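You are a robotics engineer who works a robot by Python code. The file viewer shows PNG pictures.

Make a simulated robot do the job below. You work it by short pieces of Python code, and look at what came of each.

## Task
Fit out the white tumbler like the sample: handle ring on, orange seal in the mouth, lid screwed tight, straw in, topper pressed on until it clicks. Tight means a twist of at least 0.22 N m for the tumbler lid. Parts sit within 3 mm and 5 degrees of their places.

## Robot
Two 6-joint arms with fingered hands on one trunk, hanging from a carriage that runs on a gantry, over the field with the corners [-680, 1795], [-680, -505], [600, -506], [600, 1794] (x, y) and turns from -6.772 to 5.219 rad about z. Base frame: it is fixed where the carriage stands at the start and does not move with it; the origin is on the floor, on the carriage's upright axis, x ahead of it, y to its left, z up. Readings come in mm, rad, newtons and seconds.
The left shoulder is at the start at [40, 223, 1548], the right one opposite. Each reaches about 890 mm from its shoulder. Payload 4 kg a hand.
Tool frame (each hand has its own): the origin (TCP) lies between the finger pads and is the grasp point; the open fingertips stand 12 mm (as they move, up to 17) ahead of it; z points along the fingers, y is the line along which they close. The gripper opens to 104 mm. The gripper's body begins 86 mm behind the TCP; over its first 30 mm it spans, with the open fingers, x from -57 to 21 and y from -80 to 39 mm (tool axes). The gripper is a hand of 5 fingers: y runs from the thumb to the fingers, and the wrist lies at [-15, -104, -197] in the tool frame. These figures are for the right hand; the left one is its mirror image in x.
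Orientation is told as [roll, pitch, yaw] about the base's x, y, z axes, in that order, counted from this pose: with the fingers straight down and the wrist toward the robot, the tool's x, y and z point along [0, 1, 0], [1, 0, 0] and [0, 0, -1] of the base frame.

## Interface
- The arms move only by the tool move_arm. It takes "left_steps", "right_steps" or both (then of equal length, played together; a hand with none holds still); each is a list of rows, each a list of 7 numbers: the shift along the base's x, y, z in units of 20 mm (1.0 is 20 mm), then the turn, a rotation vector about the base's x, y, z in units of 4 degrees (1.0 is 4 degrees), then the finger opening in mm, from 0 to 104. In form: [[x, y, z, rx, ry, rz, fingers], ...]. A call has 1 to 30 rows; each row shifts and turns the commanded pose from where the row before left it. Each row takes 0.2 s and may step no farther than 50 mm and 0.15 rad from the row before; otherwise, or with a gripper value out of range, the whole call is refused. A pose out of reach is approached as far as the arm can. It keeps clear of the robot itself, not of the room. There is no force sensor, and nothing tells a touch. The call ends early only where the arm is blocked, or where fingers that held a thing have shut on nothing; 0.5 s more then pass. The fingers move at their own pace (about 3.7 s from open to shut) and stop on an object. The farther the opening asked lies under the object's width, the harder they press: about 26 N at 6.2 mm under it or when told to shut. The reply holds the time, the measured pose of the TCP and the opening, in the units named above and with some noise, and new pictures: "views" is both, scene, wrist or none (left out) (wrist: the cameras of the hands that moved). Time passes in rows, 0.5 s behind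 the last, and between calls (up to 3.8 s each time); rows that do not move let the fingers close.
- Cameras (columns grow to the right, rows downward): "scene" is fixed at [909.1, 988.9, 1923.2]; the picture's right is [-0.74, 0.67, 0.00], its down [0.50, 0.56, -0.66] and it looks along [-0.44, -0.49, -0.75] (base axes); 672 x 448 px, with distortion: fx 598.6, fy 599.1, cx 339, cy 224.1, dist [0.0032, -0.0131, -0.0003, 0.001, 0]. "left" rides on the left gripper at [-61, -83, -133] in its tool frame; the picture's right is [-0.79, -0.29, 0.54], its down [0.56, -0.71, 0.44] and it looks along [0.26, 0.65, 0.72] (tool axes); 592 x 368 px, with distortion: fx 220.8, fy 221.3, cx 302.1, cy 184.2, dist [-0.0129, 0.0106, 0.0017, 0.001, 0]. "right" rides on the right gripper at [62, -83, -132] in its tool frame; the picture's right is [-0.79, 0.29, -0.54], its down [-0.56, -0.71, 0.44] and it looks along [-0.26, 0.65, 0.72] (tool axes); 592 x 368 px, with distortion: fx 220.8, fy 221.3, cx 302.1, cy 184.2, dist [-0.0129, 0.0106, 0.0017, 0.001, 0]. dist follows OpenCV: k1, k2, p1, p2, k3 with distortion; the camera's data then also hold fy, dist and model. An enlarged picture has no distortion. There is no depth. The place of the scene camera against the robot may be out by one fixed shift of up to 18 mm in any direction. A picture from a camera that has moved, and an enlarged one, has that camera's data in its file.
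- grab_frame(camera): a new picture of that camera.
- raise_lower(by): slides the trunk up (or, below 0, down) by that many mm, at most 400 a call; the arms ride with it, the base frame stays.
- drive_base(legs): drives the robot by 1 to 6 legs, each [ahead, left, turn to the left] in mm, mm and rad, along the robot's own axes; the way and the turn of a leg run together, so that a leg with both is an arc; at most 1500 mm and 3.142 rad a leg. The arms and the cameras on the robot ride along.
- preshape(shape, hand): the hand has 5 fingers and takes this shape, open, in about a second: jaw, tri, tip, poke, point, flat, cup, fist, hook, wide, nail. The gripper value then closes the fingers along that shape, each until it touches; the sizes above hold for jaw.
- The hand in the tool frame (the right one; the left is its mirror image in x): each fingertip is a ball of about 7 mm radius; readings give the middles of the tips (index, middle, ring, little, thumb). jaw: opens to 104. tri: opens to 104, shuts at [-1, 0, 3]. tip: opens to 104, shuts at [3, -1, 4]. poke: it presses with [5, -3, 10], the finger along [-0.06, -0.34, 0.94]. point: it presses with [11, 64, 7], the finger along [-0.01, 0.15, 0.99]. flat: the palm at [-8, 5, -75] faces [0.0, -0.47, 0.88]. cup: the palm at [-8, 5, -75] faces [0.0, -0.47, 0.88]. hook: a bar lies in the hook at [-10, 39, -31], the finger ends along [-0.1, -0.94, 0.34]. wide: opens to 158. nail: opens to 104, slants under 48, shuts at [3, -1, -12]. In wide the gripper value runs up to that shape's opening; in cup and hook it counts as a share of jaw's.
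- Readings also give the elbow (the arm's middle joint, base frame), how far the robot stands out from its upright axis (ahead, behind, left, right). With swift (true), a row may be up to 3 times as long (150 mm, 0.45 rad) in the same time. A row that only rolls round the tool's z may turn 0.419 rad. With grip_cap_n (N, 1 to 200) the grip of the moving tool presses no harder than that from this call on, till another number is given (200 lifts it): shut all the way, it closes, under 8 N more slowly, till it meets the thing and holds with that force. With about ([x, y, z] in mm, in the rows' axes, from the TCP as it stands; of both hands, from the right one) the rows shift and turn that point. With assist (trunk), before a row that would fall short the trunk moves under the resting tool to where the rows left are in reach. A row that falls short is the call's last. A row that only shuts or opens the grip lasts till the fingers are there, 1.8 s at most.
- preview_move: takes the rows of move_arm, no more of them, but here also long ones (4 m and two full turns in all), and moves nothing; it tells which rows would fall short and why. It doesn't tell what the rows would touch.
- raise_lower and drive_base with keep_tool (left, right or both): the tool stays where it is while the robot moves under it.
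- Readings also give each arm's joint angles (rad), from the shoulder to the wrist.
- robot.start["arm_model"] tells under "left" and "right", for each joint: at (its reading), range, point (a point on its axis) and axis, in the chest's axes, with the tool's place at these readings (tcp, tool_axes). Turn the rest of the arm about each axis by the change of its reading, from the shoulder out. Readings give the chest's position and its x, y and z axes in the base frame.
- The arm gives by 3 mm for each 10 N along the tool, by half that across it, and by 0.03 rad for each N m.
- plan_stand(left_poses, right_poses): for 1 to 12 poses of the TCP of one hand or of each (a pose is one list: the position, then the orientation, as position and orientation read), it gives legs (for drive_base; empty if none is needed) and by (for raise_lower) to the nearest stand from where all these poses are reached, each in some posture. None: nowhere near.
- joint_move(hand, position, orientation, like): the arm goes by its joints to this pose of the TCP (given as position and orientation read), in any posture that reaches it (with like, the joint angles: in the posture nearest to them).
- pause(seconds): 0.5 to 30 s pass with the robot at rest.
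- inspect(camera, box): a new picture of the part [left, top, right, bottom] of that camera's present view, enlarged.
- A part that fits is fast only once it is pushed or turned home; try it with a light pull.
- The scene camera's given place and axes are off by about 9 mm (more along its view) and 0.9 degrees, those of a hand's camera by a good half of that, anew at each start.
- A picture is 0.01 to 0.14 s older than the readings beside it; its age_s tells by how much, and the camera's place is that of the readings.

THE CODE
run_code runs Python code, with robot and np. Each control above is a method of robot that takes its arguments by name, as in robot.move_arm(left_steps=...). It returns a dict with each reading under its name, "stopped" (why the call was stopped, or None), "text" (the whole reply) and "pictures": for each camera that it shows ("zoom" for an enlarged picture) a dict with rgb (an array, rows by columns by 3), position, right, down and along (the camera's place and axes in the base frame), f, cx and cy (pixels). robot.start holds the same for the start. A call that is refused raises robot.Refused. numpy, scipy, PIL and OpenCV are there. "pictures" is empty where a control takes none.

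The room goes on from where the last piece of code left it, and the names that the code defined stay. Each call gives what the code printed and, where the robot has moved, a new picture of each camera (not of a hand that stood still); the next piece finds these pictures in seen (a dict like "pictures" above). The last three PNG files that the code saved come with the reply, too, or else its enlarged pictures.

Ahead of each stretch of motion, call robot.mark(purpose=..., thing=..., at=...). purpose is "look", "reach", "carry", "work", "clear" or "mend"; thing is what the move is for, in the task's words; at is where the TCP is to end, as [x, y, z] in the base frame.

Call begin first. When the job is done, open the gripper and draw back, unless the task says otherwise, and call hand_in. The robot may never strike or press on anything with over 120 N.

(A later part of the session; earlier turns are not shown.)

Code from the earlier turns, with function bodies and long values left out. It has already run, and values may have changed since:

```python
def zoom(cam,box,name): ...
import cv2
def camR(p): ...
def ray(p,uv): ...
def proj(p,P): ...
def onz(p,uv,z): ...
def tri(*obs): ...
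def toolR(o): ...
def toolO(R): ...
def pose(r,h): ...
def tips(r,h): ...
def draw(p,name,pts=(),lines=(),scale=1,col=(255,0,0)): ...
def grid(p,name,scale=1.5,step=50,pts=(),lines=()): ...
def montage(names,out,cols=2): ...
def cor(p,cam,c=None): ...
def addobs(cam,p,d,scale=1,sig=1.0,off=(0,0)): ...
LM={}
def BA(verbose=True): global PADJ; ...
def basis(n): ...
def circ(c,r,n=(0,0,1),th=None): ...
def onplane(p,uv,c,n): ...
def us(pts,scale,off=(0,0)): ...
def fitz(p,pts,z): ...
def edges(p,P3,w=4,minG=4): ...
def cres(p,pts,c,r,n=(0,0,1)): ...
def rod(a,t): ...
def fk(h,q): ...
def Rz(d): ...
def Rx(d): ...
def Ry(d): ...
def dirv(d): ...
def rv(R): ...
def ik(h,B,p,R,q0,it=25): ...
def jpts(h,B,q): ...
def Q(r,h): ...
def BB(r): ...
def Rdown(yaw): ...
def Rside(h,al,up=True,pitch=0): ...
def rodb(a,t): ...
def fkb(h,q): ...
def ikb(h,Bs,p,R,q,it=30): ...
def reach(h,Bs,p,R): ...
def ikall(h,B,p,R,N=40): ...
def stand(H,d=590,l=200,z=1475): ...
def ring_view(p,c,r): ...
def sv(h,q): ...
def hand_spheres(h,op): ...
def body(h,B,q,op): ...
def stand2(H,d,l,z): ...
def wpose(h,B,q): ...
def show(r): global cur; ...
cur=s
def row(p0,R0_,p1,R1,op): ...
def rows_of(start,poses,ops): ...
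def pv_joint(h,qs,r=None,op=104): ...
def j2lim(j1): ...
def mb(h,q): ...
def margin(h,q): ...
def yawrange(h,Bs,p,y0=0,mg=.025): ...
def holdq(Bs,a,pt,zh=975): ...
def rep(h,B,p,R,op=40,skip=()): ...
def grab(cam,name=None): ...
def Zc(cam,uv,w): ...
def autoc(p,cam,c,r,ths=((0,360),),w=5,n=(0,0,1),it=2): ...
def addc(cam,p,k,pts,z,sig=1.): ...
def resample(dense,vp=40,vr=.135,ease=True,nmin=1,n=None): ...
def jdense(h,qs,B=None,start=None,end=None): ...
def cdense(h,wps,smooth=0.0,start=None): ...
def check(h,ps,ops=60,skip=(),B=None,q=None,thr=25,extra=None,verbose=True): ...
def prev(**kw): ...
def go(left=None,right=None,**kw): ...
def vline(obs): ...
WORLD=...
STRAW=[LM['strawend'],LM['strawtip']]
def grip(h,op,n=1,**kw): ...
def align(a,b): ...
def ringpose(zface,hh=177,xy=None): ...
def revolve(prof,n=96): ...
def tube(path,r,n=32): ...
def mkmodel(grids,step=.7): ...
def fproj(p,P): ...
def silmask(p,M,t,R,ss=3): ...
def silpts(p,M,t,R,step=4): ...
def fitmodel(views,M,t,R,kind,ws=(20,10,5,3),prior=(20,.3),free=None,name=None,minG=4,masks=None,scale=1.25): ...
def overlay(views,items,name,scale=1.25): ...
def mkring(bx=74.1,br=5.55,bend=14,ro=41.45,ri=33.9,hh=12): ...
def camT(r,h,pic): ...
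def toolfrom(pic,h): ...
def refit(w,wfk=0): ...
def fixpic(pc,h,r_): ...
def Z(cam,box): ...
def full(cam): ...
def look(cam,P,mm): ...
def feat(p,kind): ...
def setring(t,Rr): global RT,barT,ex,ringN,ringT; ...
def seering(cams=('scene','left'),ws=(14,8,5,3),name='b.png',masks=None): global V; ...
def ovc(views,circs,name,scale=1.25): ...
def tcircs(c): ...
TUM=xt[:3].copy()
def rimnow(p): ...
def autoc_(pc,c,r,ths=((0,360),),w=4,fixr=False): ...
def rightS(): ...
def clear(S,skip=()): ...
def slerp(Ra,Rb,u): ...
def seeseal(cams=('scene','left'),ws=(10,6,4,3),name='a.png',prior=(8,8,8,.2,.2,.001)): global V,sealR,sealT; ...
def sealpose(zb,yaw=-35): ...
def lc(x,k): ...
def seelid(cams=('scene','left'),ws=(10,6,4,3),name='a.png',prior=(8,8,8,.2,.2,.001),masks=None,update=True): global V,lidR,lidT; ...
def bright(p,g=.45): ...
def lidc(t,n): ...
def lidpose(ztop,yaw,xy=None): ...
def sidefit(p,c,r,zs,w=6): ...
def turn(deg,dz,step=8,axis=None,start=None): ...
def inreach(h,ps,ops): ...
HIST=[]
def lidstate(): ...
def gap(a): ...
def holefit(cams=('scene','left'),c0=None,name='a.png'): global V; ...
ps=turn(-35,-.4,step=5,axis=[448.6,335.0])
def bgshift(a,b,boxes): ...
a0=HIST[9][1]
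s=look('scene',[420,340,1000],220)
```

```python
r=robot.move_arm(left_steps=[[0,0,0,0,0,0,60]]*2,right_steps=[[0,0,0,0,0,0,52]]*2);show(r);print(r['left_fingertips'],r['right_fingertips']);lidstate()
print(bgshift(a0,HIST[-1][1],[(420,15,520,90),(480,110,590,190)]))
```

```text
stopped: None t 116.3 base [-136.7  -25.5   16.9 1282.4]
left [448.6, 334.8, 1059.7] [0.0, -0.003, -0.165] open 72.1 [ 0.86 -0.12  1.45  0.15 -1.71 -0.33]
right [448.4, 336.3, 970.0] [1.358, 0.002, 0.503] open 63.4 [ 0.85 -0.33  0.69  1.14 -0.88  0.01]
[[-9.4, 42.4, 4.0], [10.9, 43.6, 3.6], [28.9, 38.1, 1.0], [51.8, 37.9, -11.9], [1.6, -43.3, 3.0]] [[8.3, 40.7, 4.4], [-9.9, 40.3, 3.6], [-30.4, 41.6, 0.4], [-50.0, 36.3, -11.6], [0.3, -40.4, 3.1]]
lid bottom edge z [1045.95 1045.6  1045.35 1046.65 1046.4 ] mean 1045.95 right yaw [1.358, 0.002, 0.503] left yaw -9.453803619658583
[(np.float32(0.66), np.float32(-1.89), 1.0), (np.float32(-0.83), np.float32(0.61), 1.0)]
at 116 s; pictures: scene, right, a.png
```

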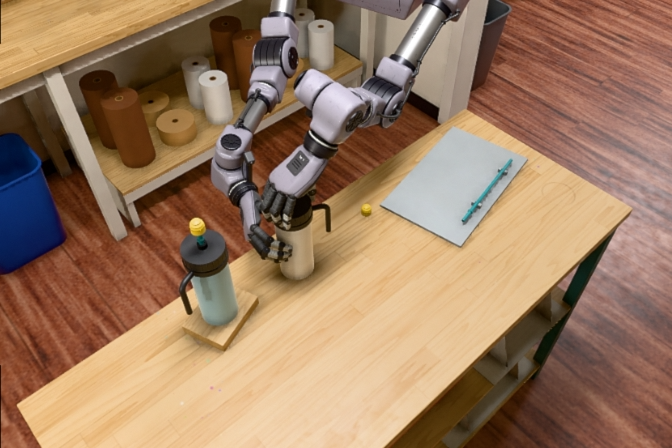

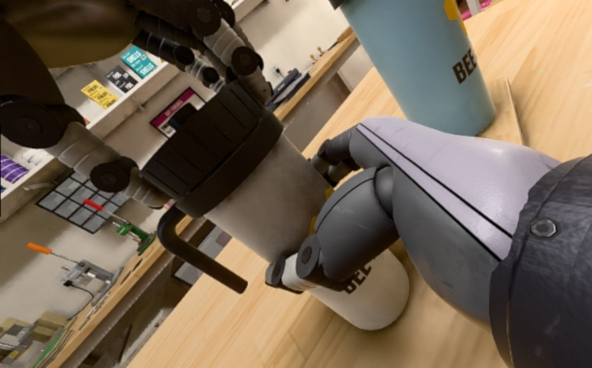

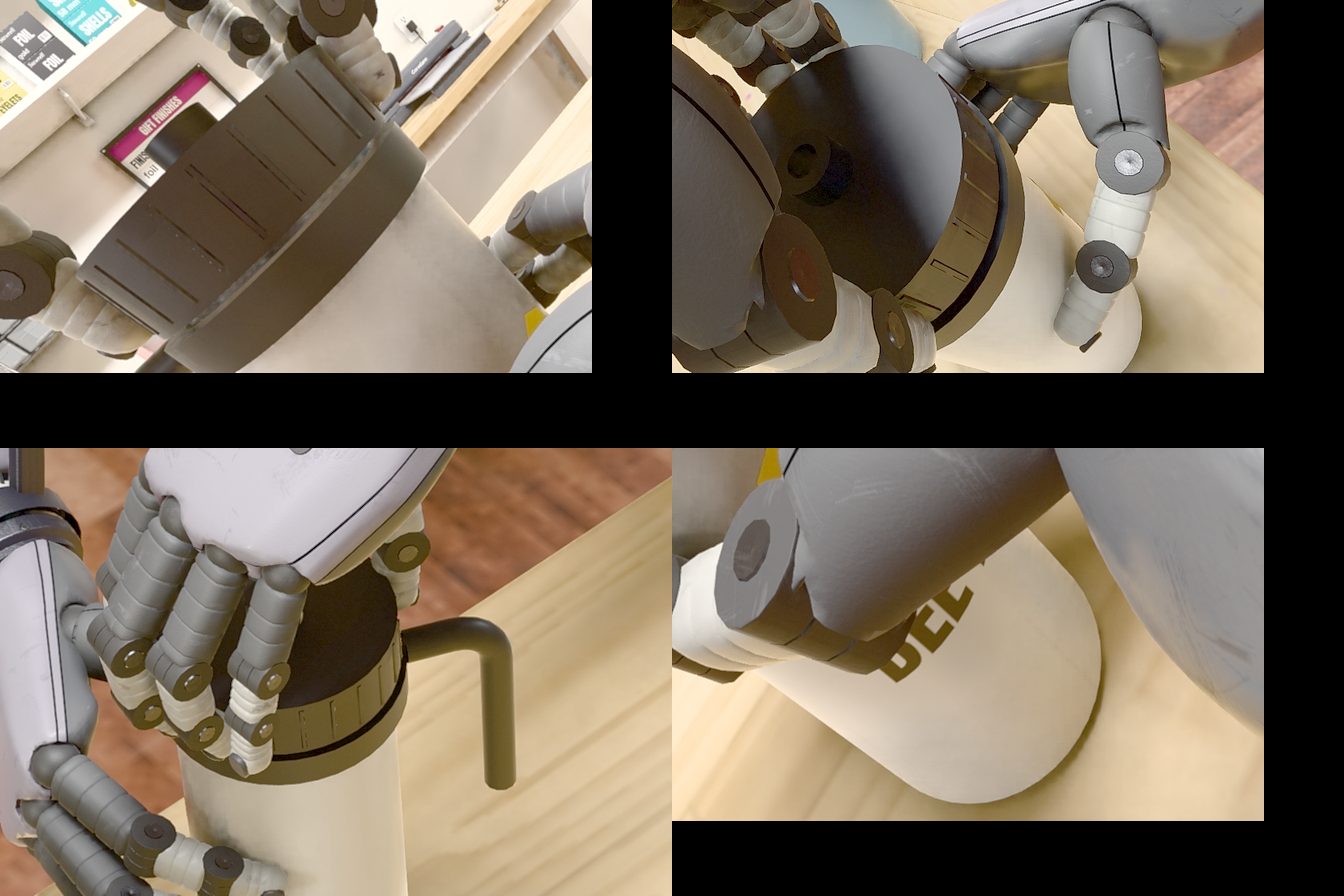

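```python
ps=turn(-6,0,step=2,axis=[448.6,335.2]);r=go(left=(ps,60));lidstate()
print(bgshift(a0,HIST[-1][1],[(420,15,520,90),(480,110,590,190)]))
print('print',bgshift(HIST[-2][4],HIST[-1][4],[(240,140,310,220)]),'ribs L',bgshift(HIST[-2][2],HIST[-1][2],[(250,190,315,280)]),'ribs R',bgshift(HIST[-2][1],HIST[-1][1],[(180,130,290,220)]),'handle',bgshift(HIST[-2][3],HIST[-1][3],[(465,300,535,355)]))
```

```text
stopped: None t 117.3 base [-136.7  -25.5   16.9 1282.4]
left [448.5, 335.2, 1060.7] [0.003, -0.002, -0.267] open 71.6 [ 0.87 -0.1   1.44  0.23 -1.73 -0.4 ]
right [448.9, 336.4, 969.8] [1.358, -0.002, 0.497] open 62.5 [ 0.84 -0.34  0.7   1.13 -0.87  0.01]
 err left [-0.06  0.4   1.  ] [0.18 0.01 0.16]
lid bottom edge z [1045.3  1044.95 1044.75 1046.   1045.85] mean 1045.3 right yaw [1.358, -0.002, 0.497] left yaw -15.29797312999298
[(np.float32(-1.69), np.float32(1.91), 1.0), (np.float32(-0.72), np.float32(0.63), 1.0)]
print [(np.float32(-2.18), np.float32(4.43), 0.98)] ribs L [(np.float32(4.29), np.float32(-5.95), 0.98)] ribs R [(np.float32(0.91), np.float32(0.63), 0.46)] handle [(np.float32(1.03), np.float32(3.09), 1.0)]
at 117 s; pictures: scene, left, a.png
```

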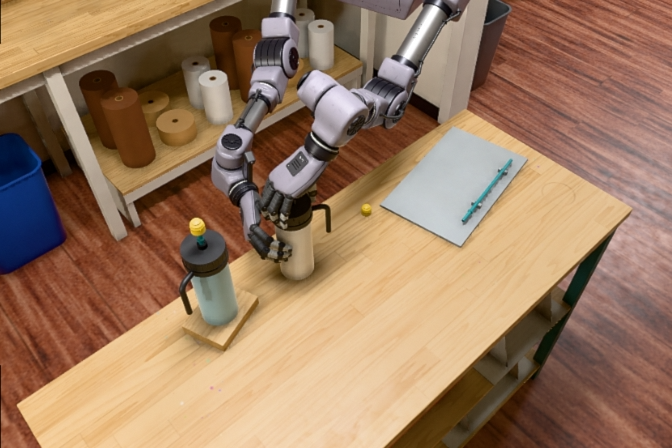

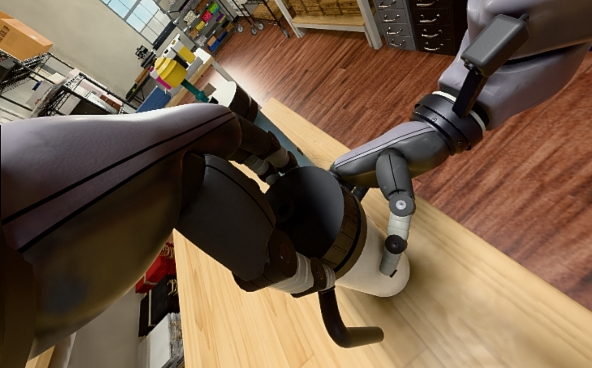

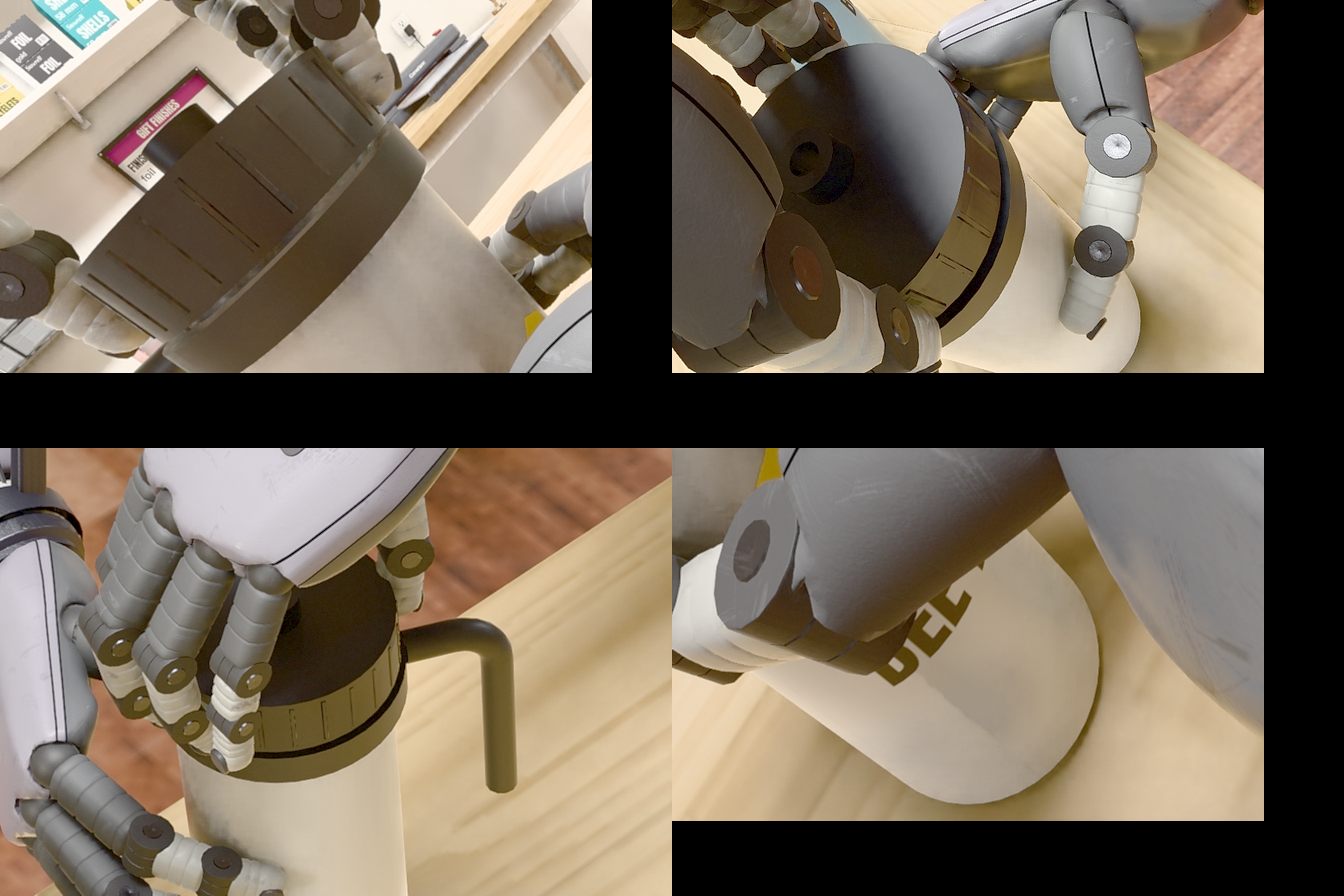

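```python
ps=turn(-7,0,step=2,axis=[448.6,335.2]);r=go(left=(ps,60));lidstate()
print(bgshift(a0,HIST[-1][1],[(420,15,520,90),(480,110,590,190)]))
print('print',bgshift(HIST[-2][4],HIST[-1][4],[(240,140,310,220)]),'ribs L',bgshift(HIST[-2][2],HIST[-1][2],[(250,190,315,280)]),'handle',bgshift(HIST[-2][3],HIST[-1][3],[(465,300,535,355)]))
fs=[]
for j,h in enumerate(HIST[-4:]):
    draw(bright(h[3],.5),f'_c{j}.png');fs.append(f'_c{j}.png')
montage(fs,'b.png')
```

```text
stopped: None t 118.9 base [-136.7  -25.6   16.9 1282.3]
left [447.0, 332.7, 1059.7] [0.001, -0.004, -0.398] open 71.8 [ 0.89 -0.07  1.41  0.34 -1.76 -0.49]
right [449.6, 334.2, 969.2] [1.357, -0.001, 0.505] open 60.3 [ 0.85 -0.33  0.69  1.14 -0.88  0.  ]
 err left [-1.5  -2.51 -1.  ] [-0.15 -0.06 -0.51]
lid bottom edge z [1044.6 1044.2 1043.9 1045.  1044.8] mean 1044.6 right yaw [1.357, -0.001, 0.505] left yaw -22.803720246206765
[(np.float32(1.15), np.float32(-0.59), 1.0), (np.float32(0.69), np.float32(-0.29), 1.0)]
print [(np.float32(1.85), np.float32(0.5), 1.0)] ribs L [(np.float32(1.51), np.float32(-6.96), 0.89)] handle [(np.float32(-1.89), np.float32(-4.2), 0.99)]
at 119 s; pictures: scene, left, a.png, b.png
```

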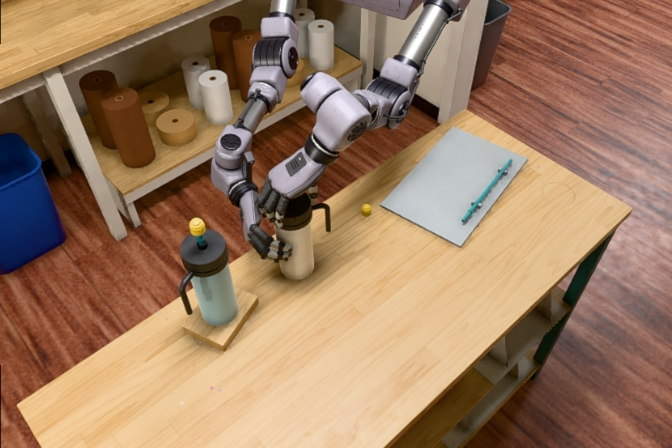

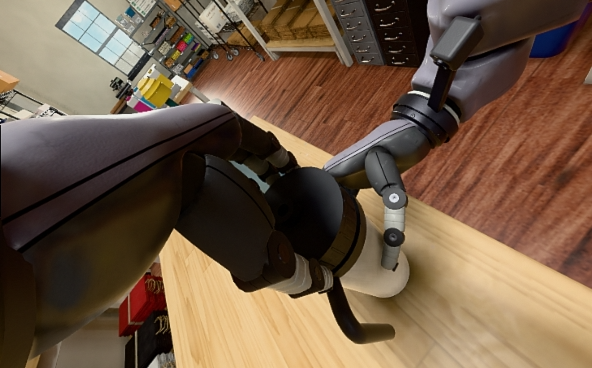

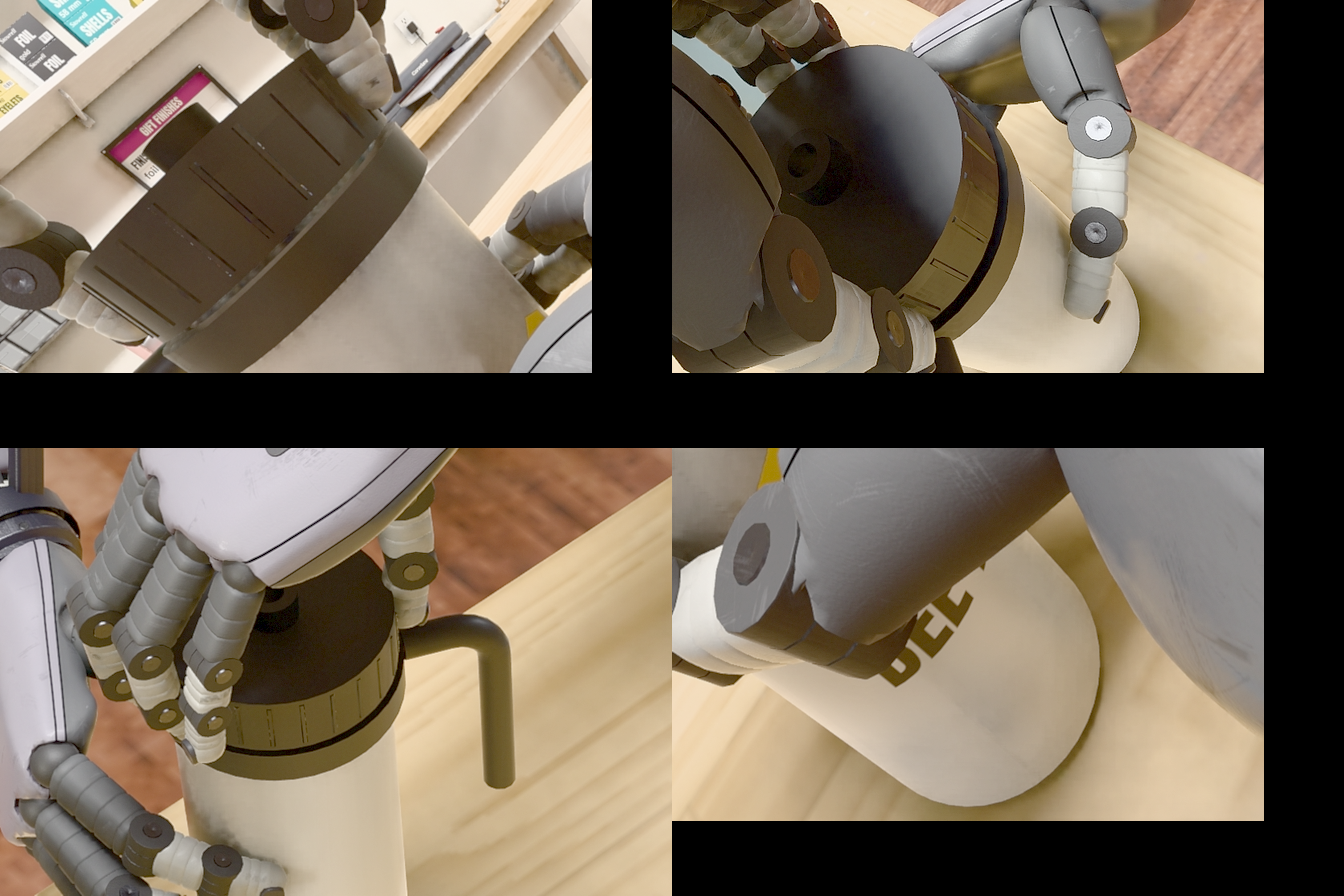

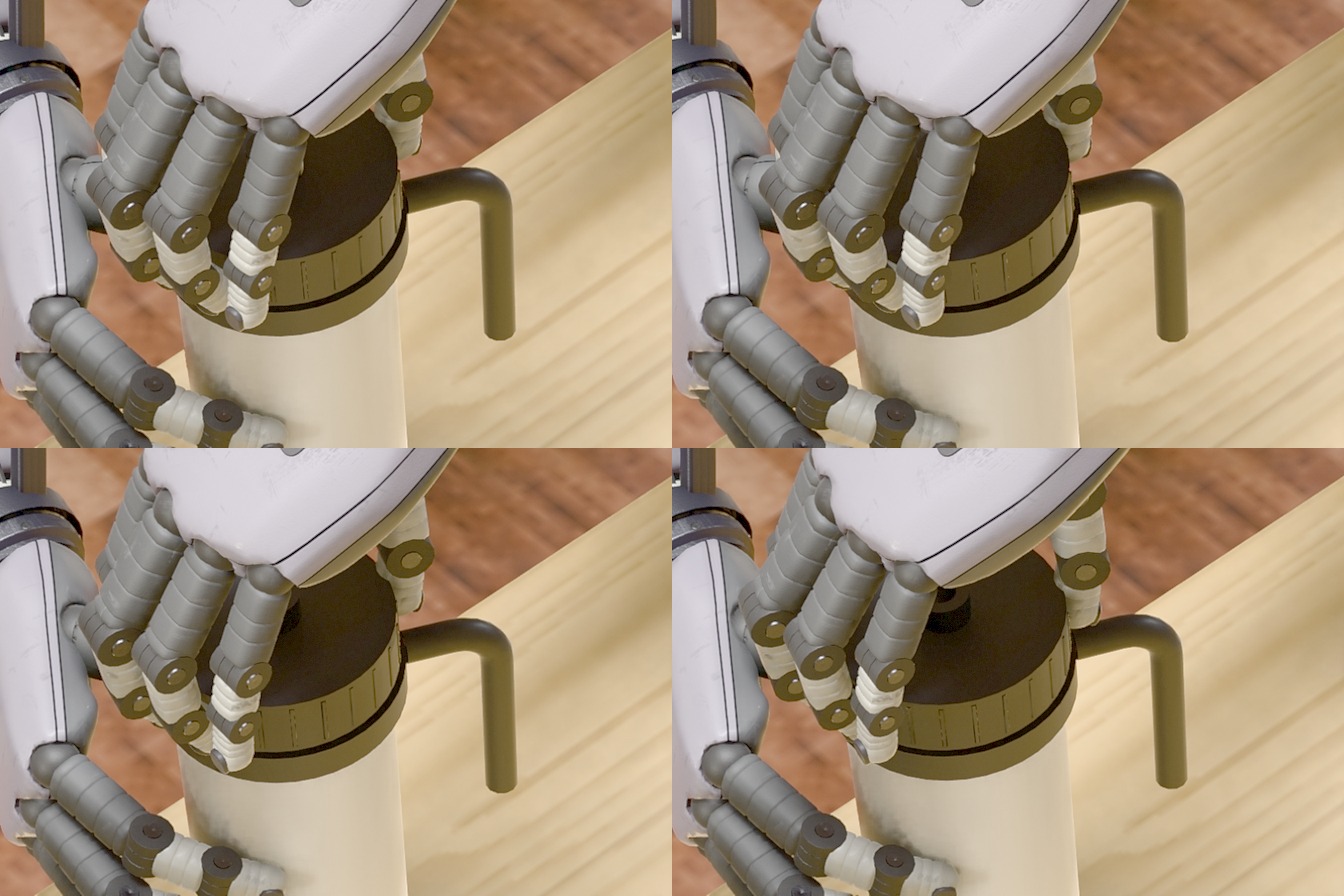

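```python
ps=turn(-22,0,step=4,axis=[448.6,334.6]);r=go(left=(ps,60));lidstate()
def tw():
    print('bg',bgshift(a0,HIST[-1][1],[(420,15,520,90)]),'gap',gap(HIST[-1][1]))
    print('print',bgshift(HIST[-2][4],HIST[-1][4],[(240,140,310,220)]),'ribs L',bgshift(HIST[-2][2],HIST[-1][2],[(250,190,315,280)]),'handle',bgshift(HIST[-2][3],HIST[-1][3],[(465,300,535,355)]))
tw()
```

```text
stopped: None t 120.8 base [-137.   -25.8   16.9 1282.3]
left [448.6, 333.4, 1058.4] [-0.003, -0.008, -0.765] open 69.9 [ 0.98 -0.01  1.25  0.58 -1.83 -0.79]
right [448.5, 337.8, 970.5] [1.354, -0.003, 0.49] open 59.1 [ 0.83 -0.34  0.71  1.12 -0.87  0.01]
 err left [ 2.2  -0.04 -1.3 ] [-0.32 -0.    0.97]
lid bottom edge z [1047.6  1047.45 1046.15 1047.3  1047.2 ] mean 1047.3 right yaw [1.354, -0.003, 0.49] left yaw -43.83127132750798
bg [(np.float32(-4.15), np.float32(4.26), 1.0)] gap 2.05
print [(np.float32(4.91), np.float32(-23.76), 0.47)] ribs L [(np.float32(7.47), np.float32(-9.36), 0.88)] handle [(np.float32(1.49), np.float32(-0.51), 0.81)]
at 121 s; pictures: scene, left, a.png
```

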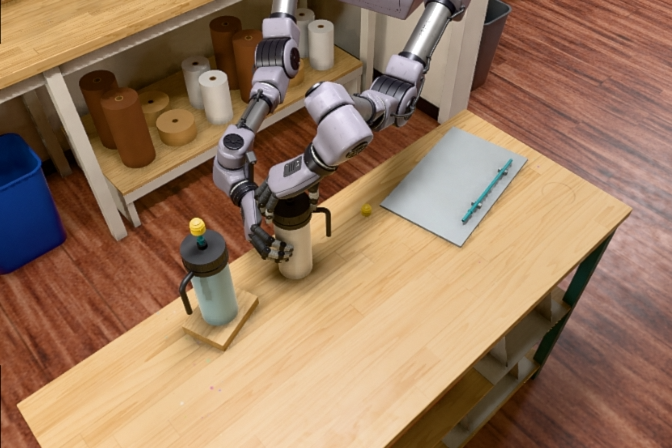

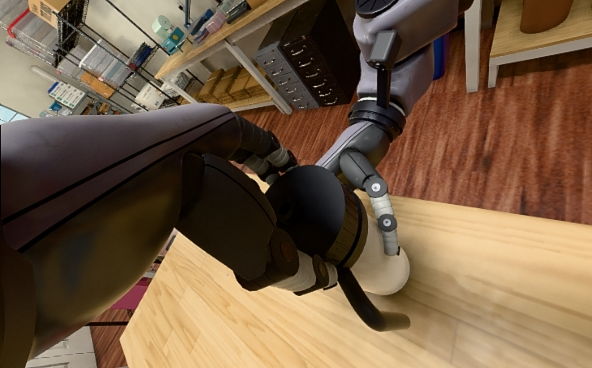

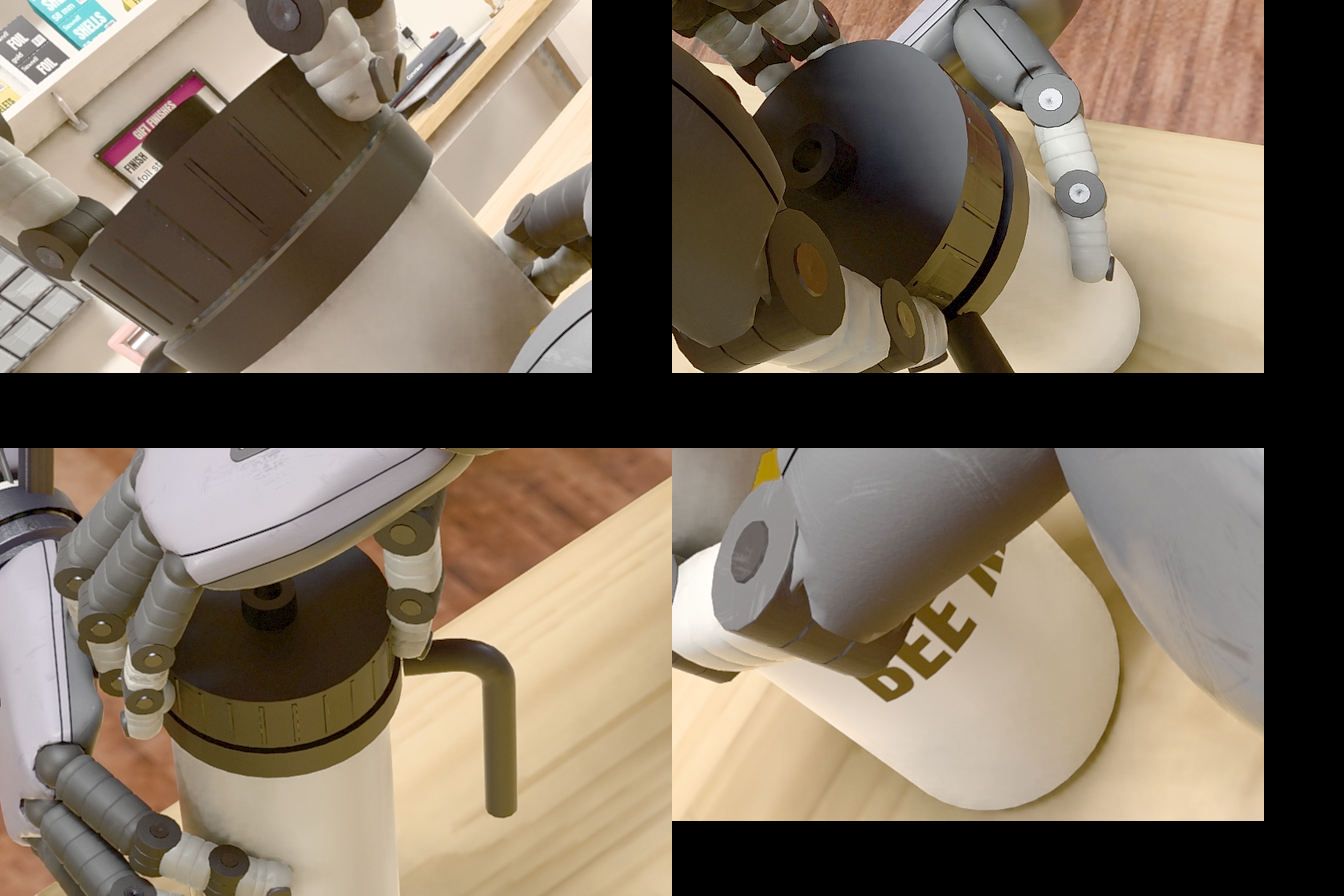

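```python
p,R=pose(cur,'left');th=p+R@np.array(cur['left_fingertips'][4]);print('thumb ball',th,np.degrees(np.arctan2(*(th-TUM)[1::-1])));print([ (p+R@np.array(t)).round(1) for t in cur['left_fingertips']]);print(cur['right_fingertips'])
vs=[look('scene',th-[0,0,8],60),look('left',th-[0,0,8],50),look('right',th-[0,0,8],60),look('scene',[440,335,970],330)]
for k,v in enumerate(vs): draw(bright(v,.5),f'_o{k}.png')
montage([f'_o{k}.png' for k in range(4)],'a.png')
for az in (155,150,145,140): print(az,proj(vs[3],np.r_[(np.array([448.5,335.3,0])+74.3*dirv(az))[:2],955]))
```

```text
thumb ball [ 416.43  361.08 1054.77] 140.82047006161486
[array([ 474.5,  295.1, 1055.3]), array([ 487.9,  309.8, 1055. ]), array([ 496.1,  327.9, 1057.6]), array([ 511.8,  344.6, 1070.4]), array([ 416.4,  361.1, 1054.8])]
[[9.5, 38.3, 3.2], [-10.5, 40.1, 4.4], [-29.2, 39.6, -0.1], [-51.4, 34.6, -13.7], [0.2, -41.0, 3.0]]
155 [[472.32 220.48]]
150 [[475.54 230.05]]
145 [[477.67 239.88]]
140 [[478.68 249.88]]
at 121 s; pictures: a.png
```

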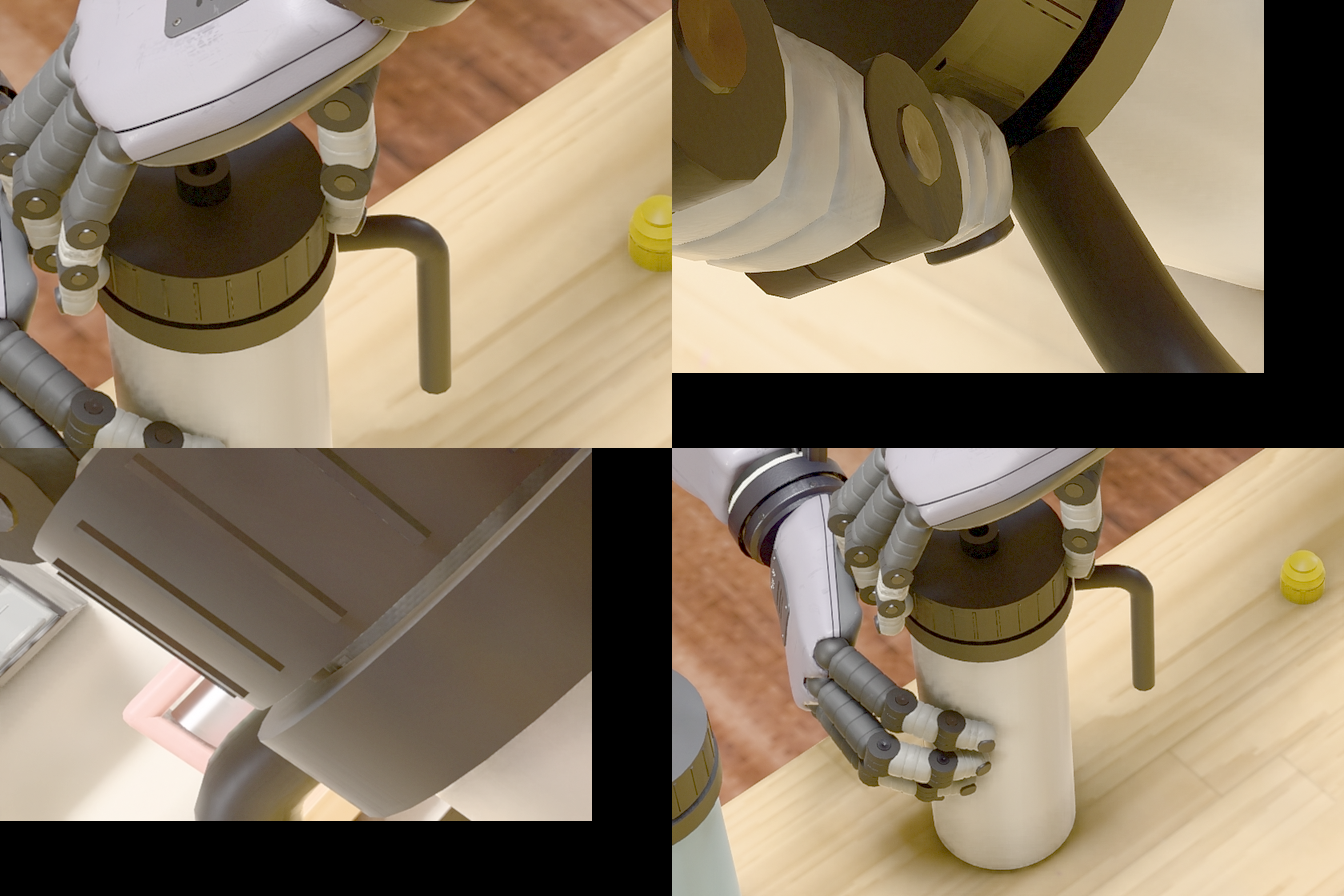

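```python
robot.mark(purpose='clear',thing='white tumbler',at=[448,336,970])
grip('right',100);lidstate();tw()
```

```text
stopped: None t 123.4 base [-136.9  -25.7   16.9 1282.4]
left [447.4, 335.0, 1059.8] [-0.004, -0.003, -0.779] open 71.1 [ 0.99 -0.    1.24  0.58 -1.83 -0.8 ]
right [448.8, 335.4, 971.1] [1.36, 0.001, 0.506] open 97.8 [ 0.86 -0.33  0.68  1.15 -0.88 -0.  ]
[[10.2, 56.8, 4.8], [-10.0, 57.9, 4.1], [-30.9, 57.5, 0.5], [-53.5, 52.3, -17.2], [-0.1, -58.3, 2.1]]
lid bottom edge z [1046.6  1045.3  1045.2  1046.3  1046.15] mean 1046.15 right yaw [1.36, 0.001, 0.506] left yaw -44.63341224069113
bg [(np.float32(1.61), np.float32(-2.02), 1.0)] gap 1.0
print [None] ribs L [(np.float32(-1.01), np.float32(0.57), 0.94)] handle [(np.float32(7.85), np.float32(-4.87), 1.0)]
at 123 s; pictures: scene, right, a.png
```

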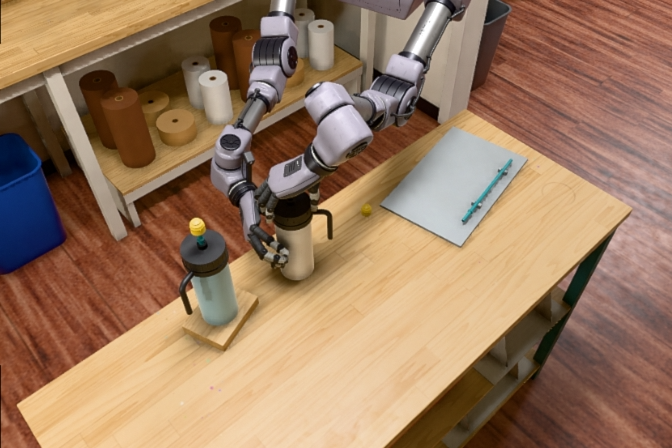

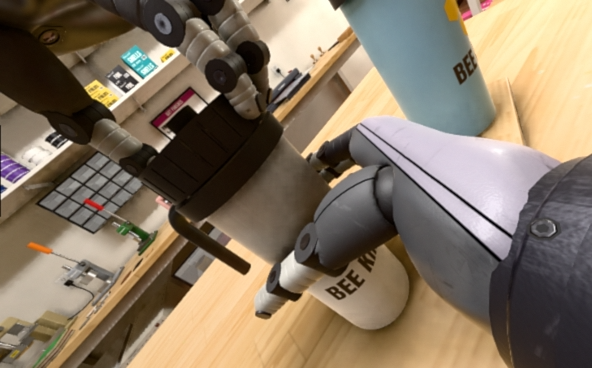

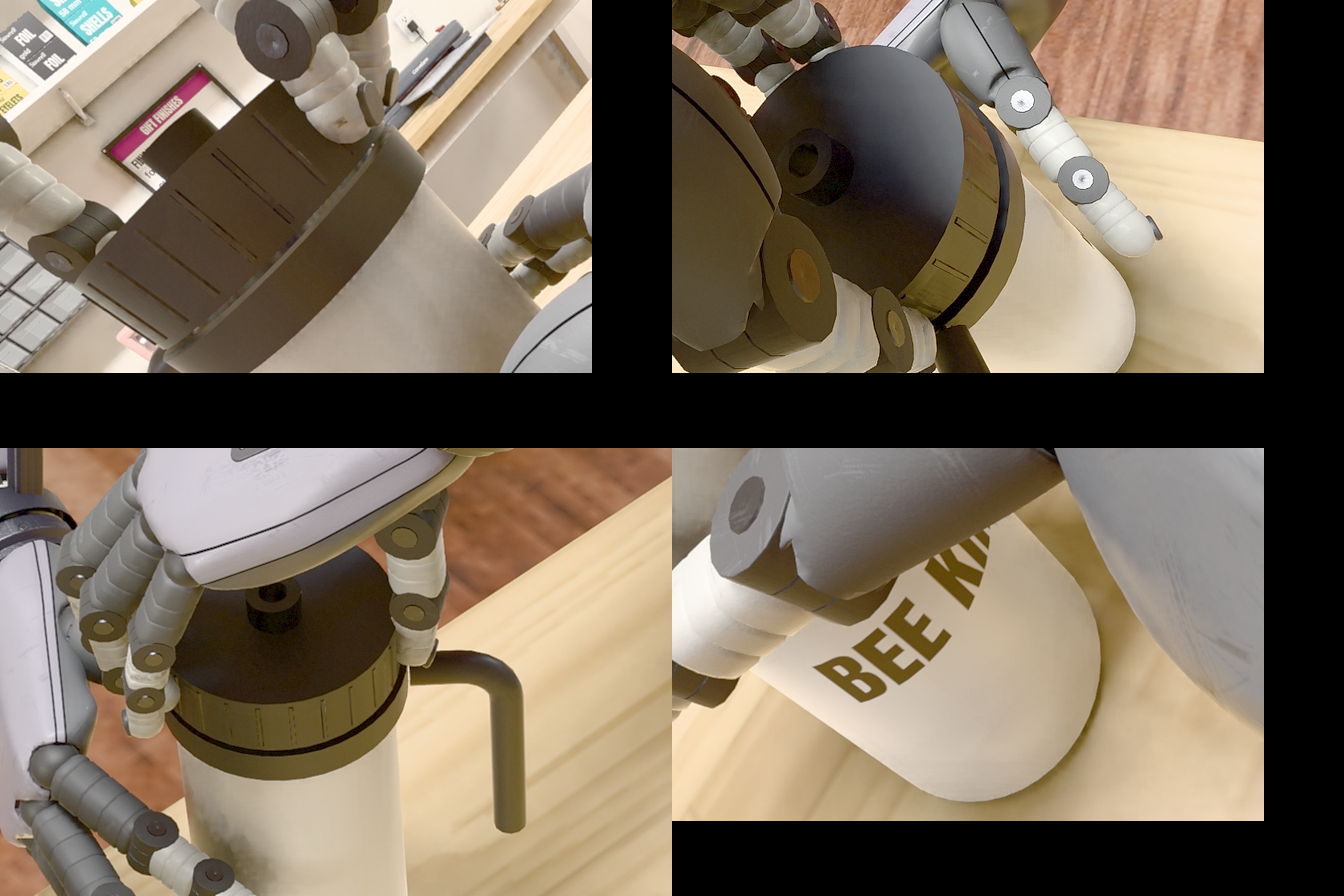

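```python
robot.mark(purpose='mend',thing='white tumbler',at=[448,335,1060])
p,R=pose(cur,'left')
ps=turn(35,0,step=7,axis=[448.2,335.0],start=(p+[0,0,3],R))
ps=[(p+[0,0,3],R)]+ps[:-1]+[(ps[-1][0]-[0,0,1],ps[-1][1]),(ps[-1][0]-[0,0,3],ps[-1][1])]
r=go(left=(ps,60));lidstate();tw()
```

```text
stopped: None t 125.2 base [-136.9  -25.7   16.9 1282.4]
left [447.2, 334.5, 1060.0] [-0.005, -0.003, -0.17] open 71.0 [ 0.86 -0.12  1.46  0.16 -1.71 -0.32]
right [448.6, 335.2, 970.9] [1.358, 0.001, 0.506] open 97.8 [ 0.85 -0.33  0.68  1.15 -0.88 -0.  ]
 err left [-0.34 -0.04  0.2 ] [-0.06  0.01 -0.11]
lid bottom edge z [1046.   1047.05 1045.55 1046.7  1046.45] mean 1046.45 right yaw [1.358, 0.001, 0.506] left yaw -9.740282517223996
bg [(np.float32(1.56), np.float32(-2.34), 1.0)] gap 2.15
print [(np.float32(10.72), np.float32(-9.93), 0.5)] ribs L [(np.float32(-15.96), np.float32(23.5), 0.82)] handle [None]
at 125 s; pictures: scene, left, a.png
```

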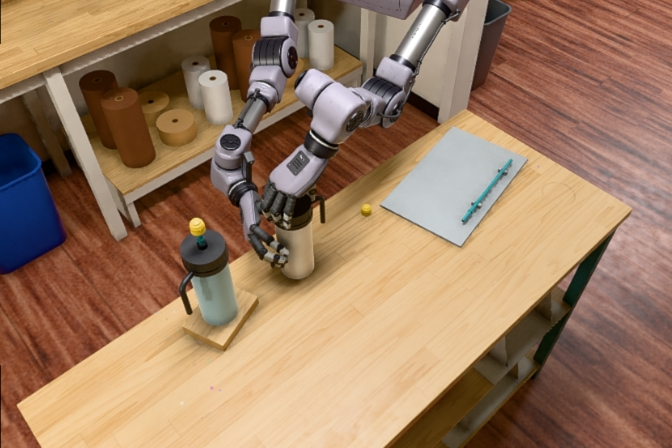

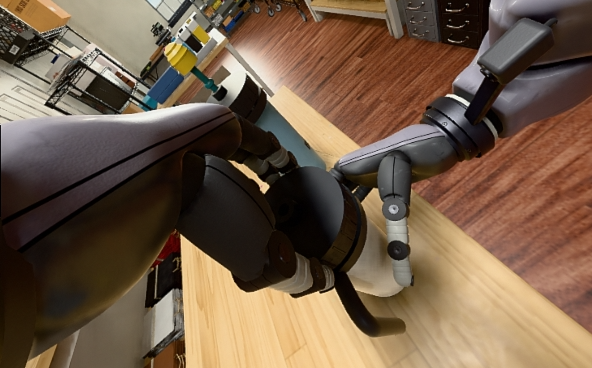

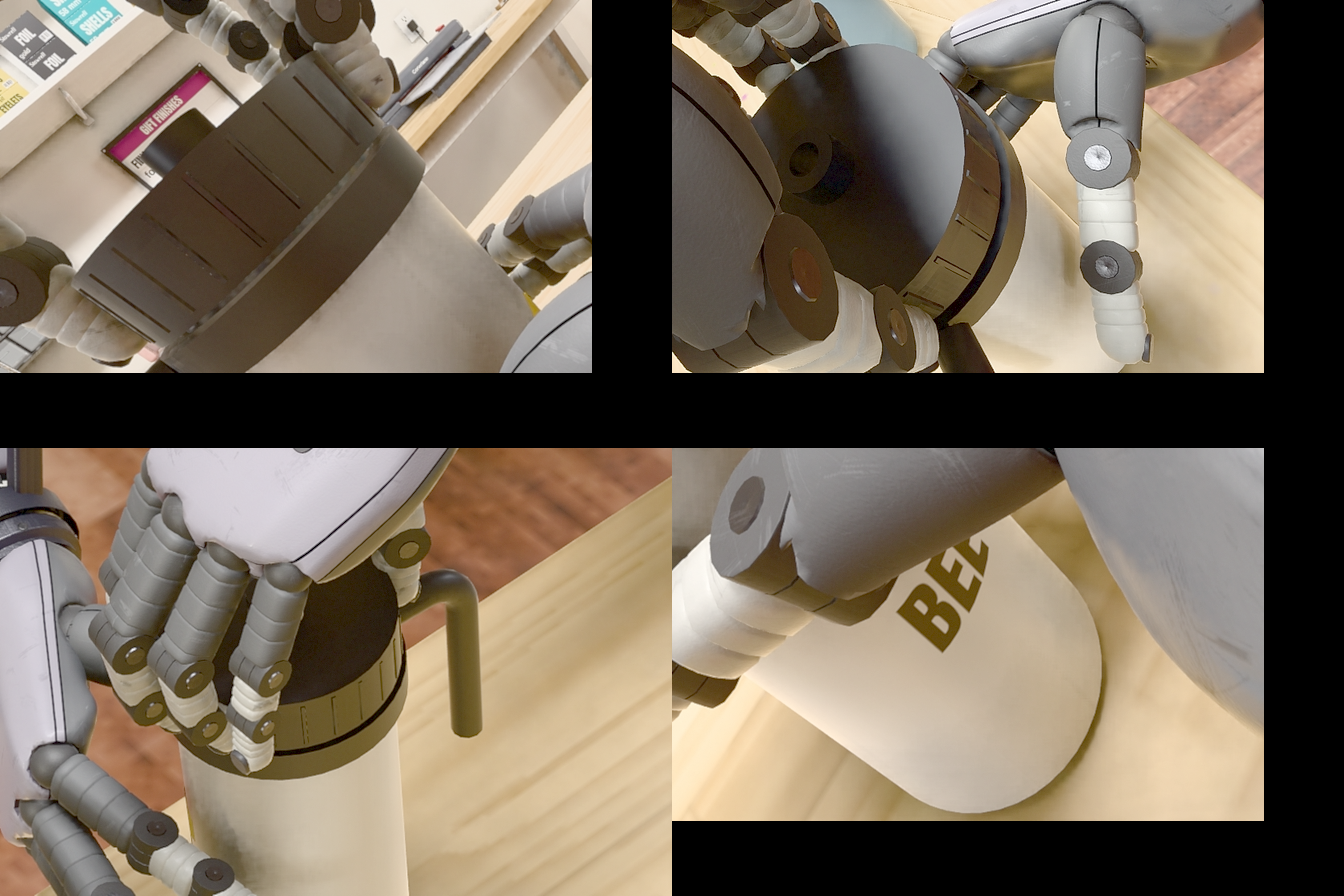

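```python
print(WORLD,STRAW,{k:np.round(v,1) for k,v in LM.items() if 'straw' in k or 'top' in k})
vs=[look('scene',[645.5,330,1130],60),look('left',[645.5,330,1130],80),look('scene',[20,490,880],60),look('scene',[222.7,320.7,872],60)]
SAMP=vs[:2]
for k,v in enumerate(vs): draw(bright(v,.7),f'_o{k}.png')
montage([f'_o{k}.png' for k in range(4)],'a.png')
```

```text
{'tum': (np.float64(449.35), np.float64(335.42), 37.5, 860, np.float64(1061.6564718036177)), 'sample': (646, 331, 42, 861, 1097), 'stop': (646, 331, 13, 861, 1163), 'board': (646, 329, 80, 861, 886), 'topper': (223, 320, 13, 861, 884), 'ring': (np.float64(449.35), np.float64(335.42), 41.5, 1031, 1043), 'bar': (np.float64(374.49667251440593), np.float64(338.9588371326455), 6, 955, 1043), 'arm': (np.float64(393.7684163719898), np.float64(337.92990583974904), 12, 1031, 1043)} [array([ 88.12, 501.72, 879.53]), array([-160.83,  451.79,  879.67])] {'stop': array([ 645.6,  329.9, 1160.9]), 'toptop': array([222.9, 321.2, 882.7]), 'strawend': array([ 88.4, 503.1, 879.7]), 'strawtip': array([-160.8,  453.2,  879.5]), 'bartop': array([-143.8,  393.9,  954.9])}
at 125 s; pictures: a.png
```

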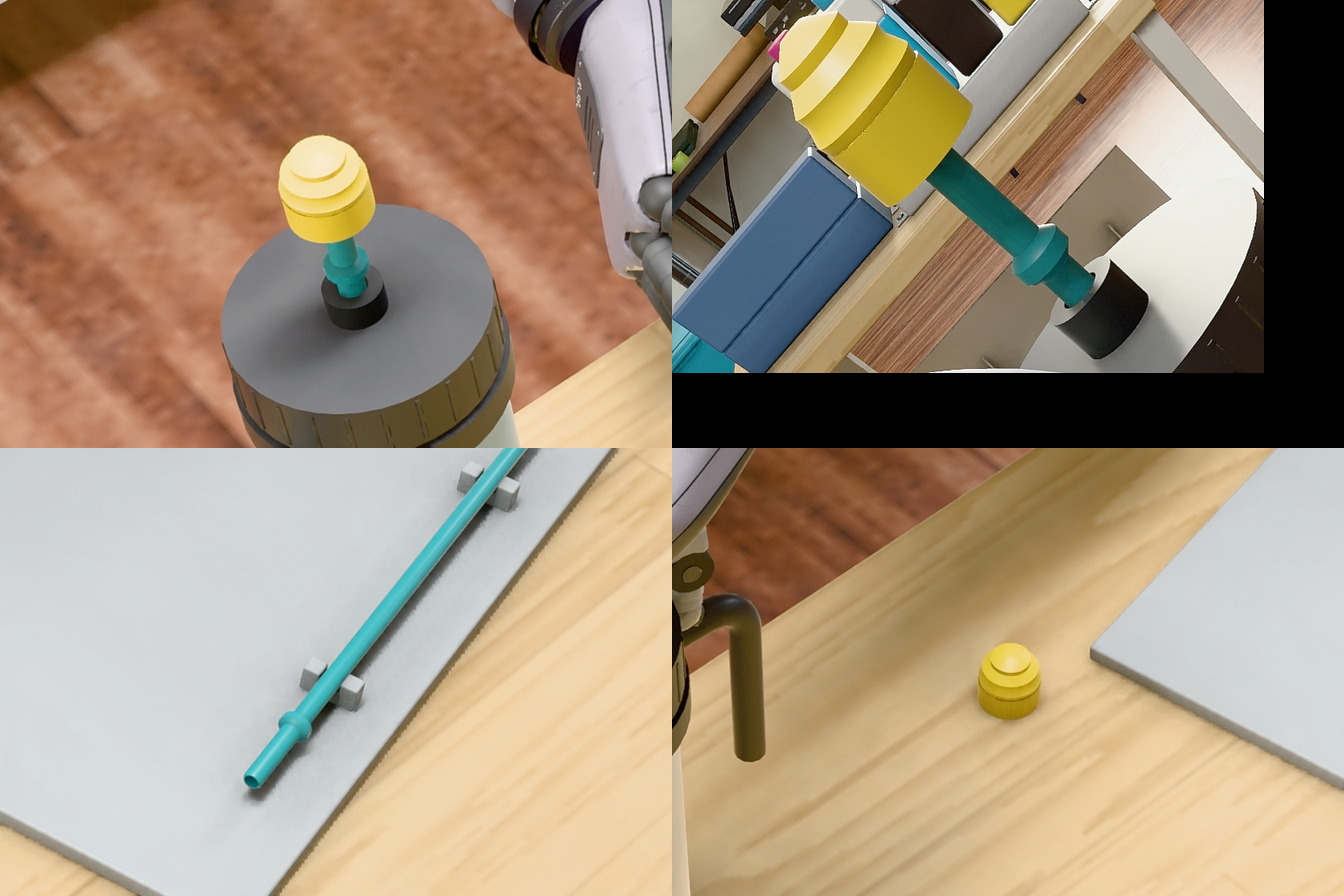

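```python
v=SAMP[1];print(v['position'])
draw(bright(v,.8),'a.png',scale=2.4)
def rz(v,uv,ax):
    o,d=ray(v,uv);a=np.r_[ax[:2],0];h=d[:2]/np.linalg.norm(d[:2]);t=((a-o)[:2]@h)/np.linalg.norm(d[:2]);X=o+d*t
    return np.cross(np.r_[h,0],np.r_[(X-a)[:2],0])[2].round(2),X[2].round(2)
for n,uv in dict(botL=(221,206),botR=(300,108),strL=(255,179),strR=(280,149),colL=(346,280),colR=(388,228),bossL=(384,328),bossR=(440,260),apex=(122,38)).items(): print(n,rz(v,uv,[645.5,330]))
```

```text
[ 350.57  291.24 1186.46]
botL (np.float64(12.38), np.float64(1137.99))
botR (np.float64(-11.15), np.float64(1138.23))
strL (np.float64(4.35), np.float64(1136.53))
strR (np.float64(-2.99), np.float64(1136.51))
colL (np.float64(7.43), np.float64(1114.35))
colR (np.float64(-5.94), np.float64(1114.56))
bossL (np.float64(9.75), np.float64(1103.53))
bossR (np.float64(-8.4), np.float64(1103.71))
apex (np.float64(1.32), np.float64(1163.93))
at 125 s; pictures: a.png
```

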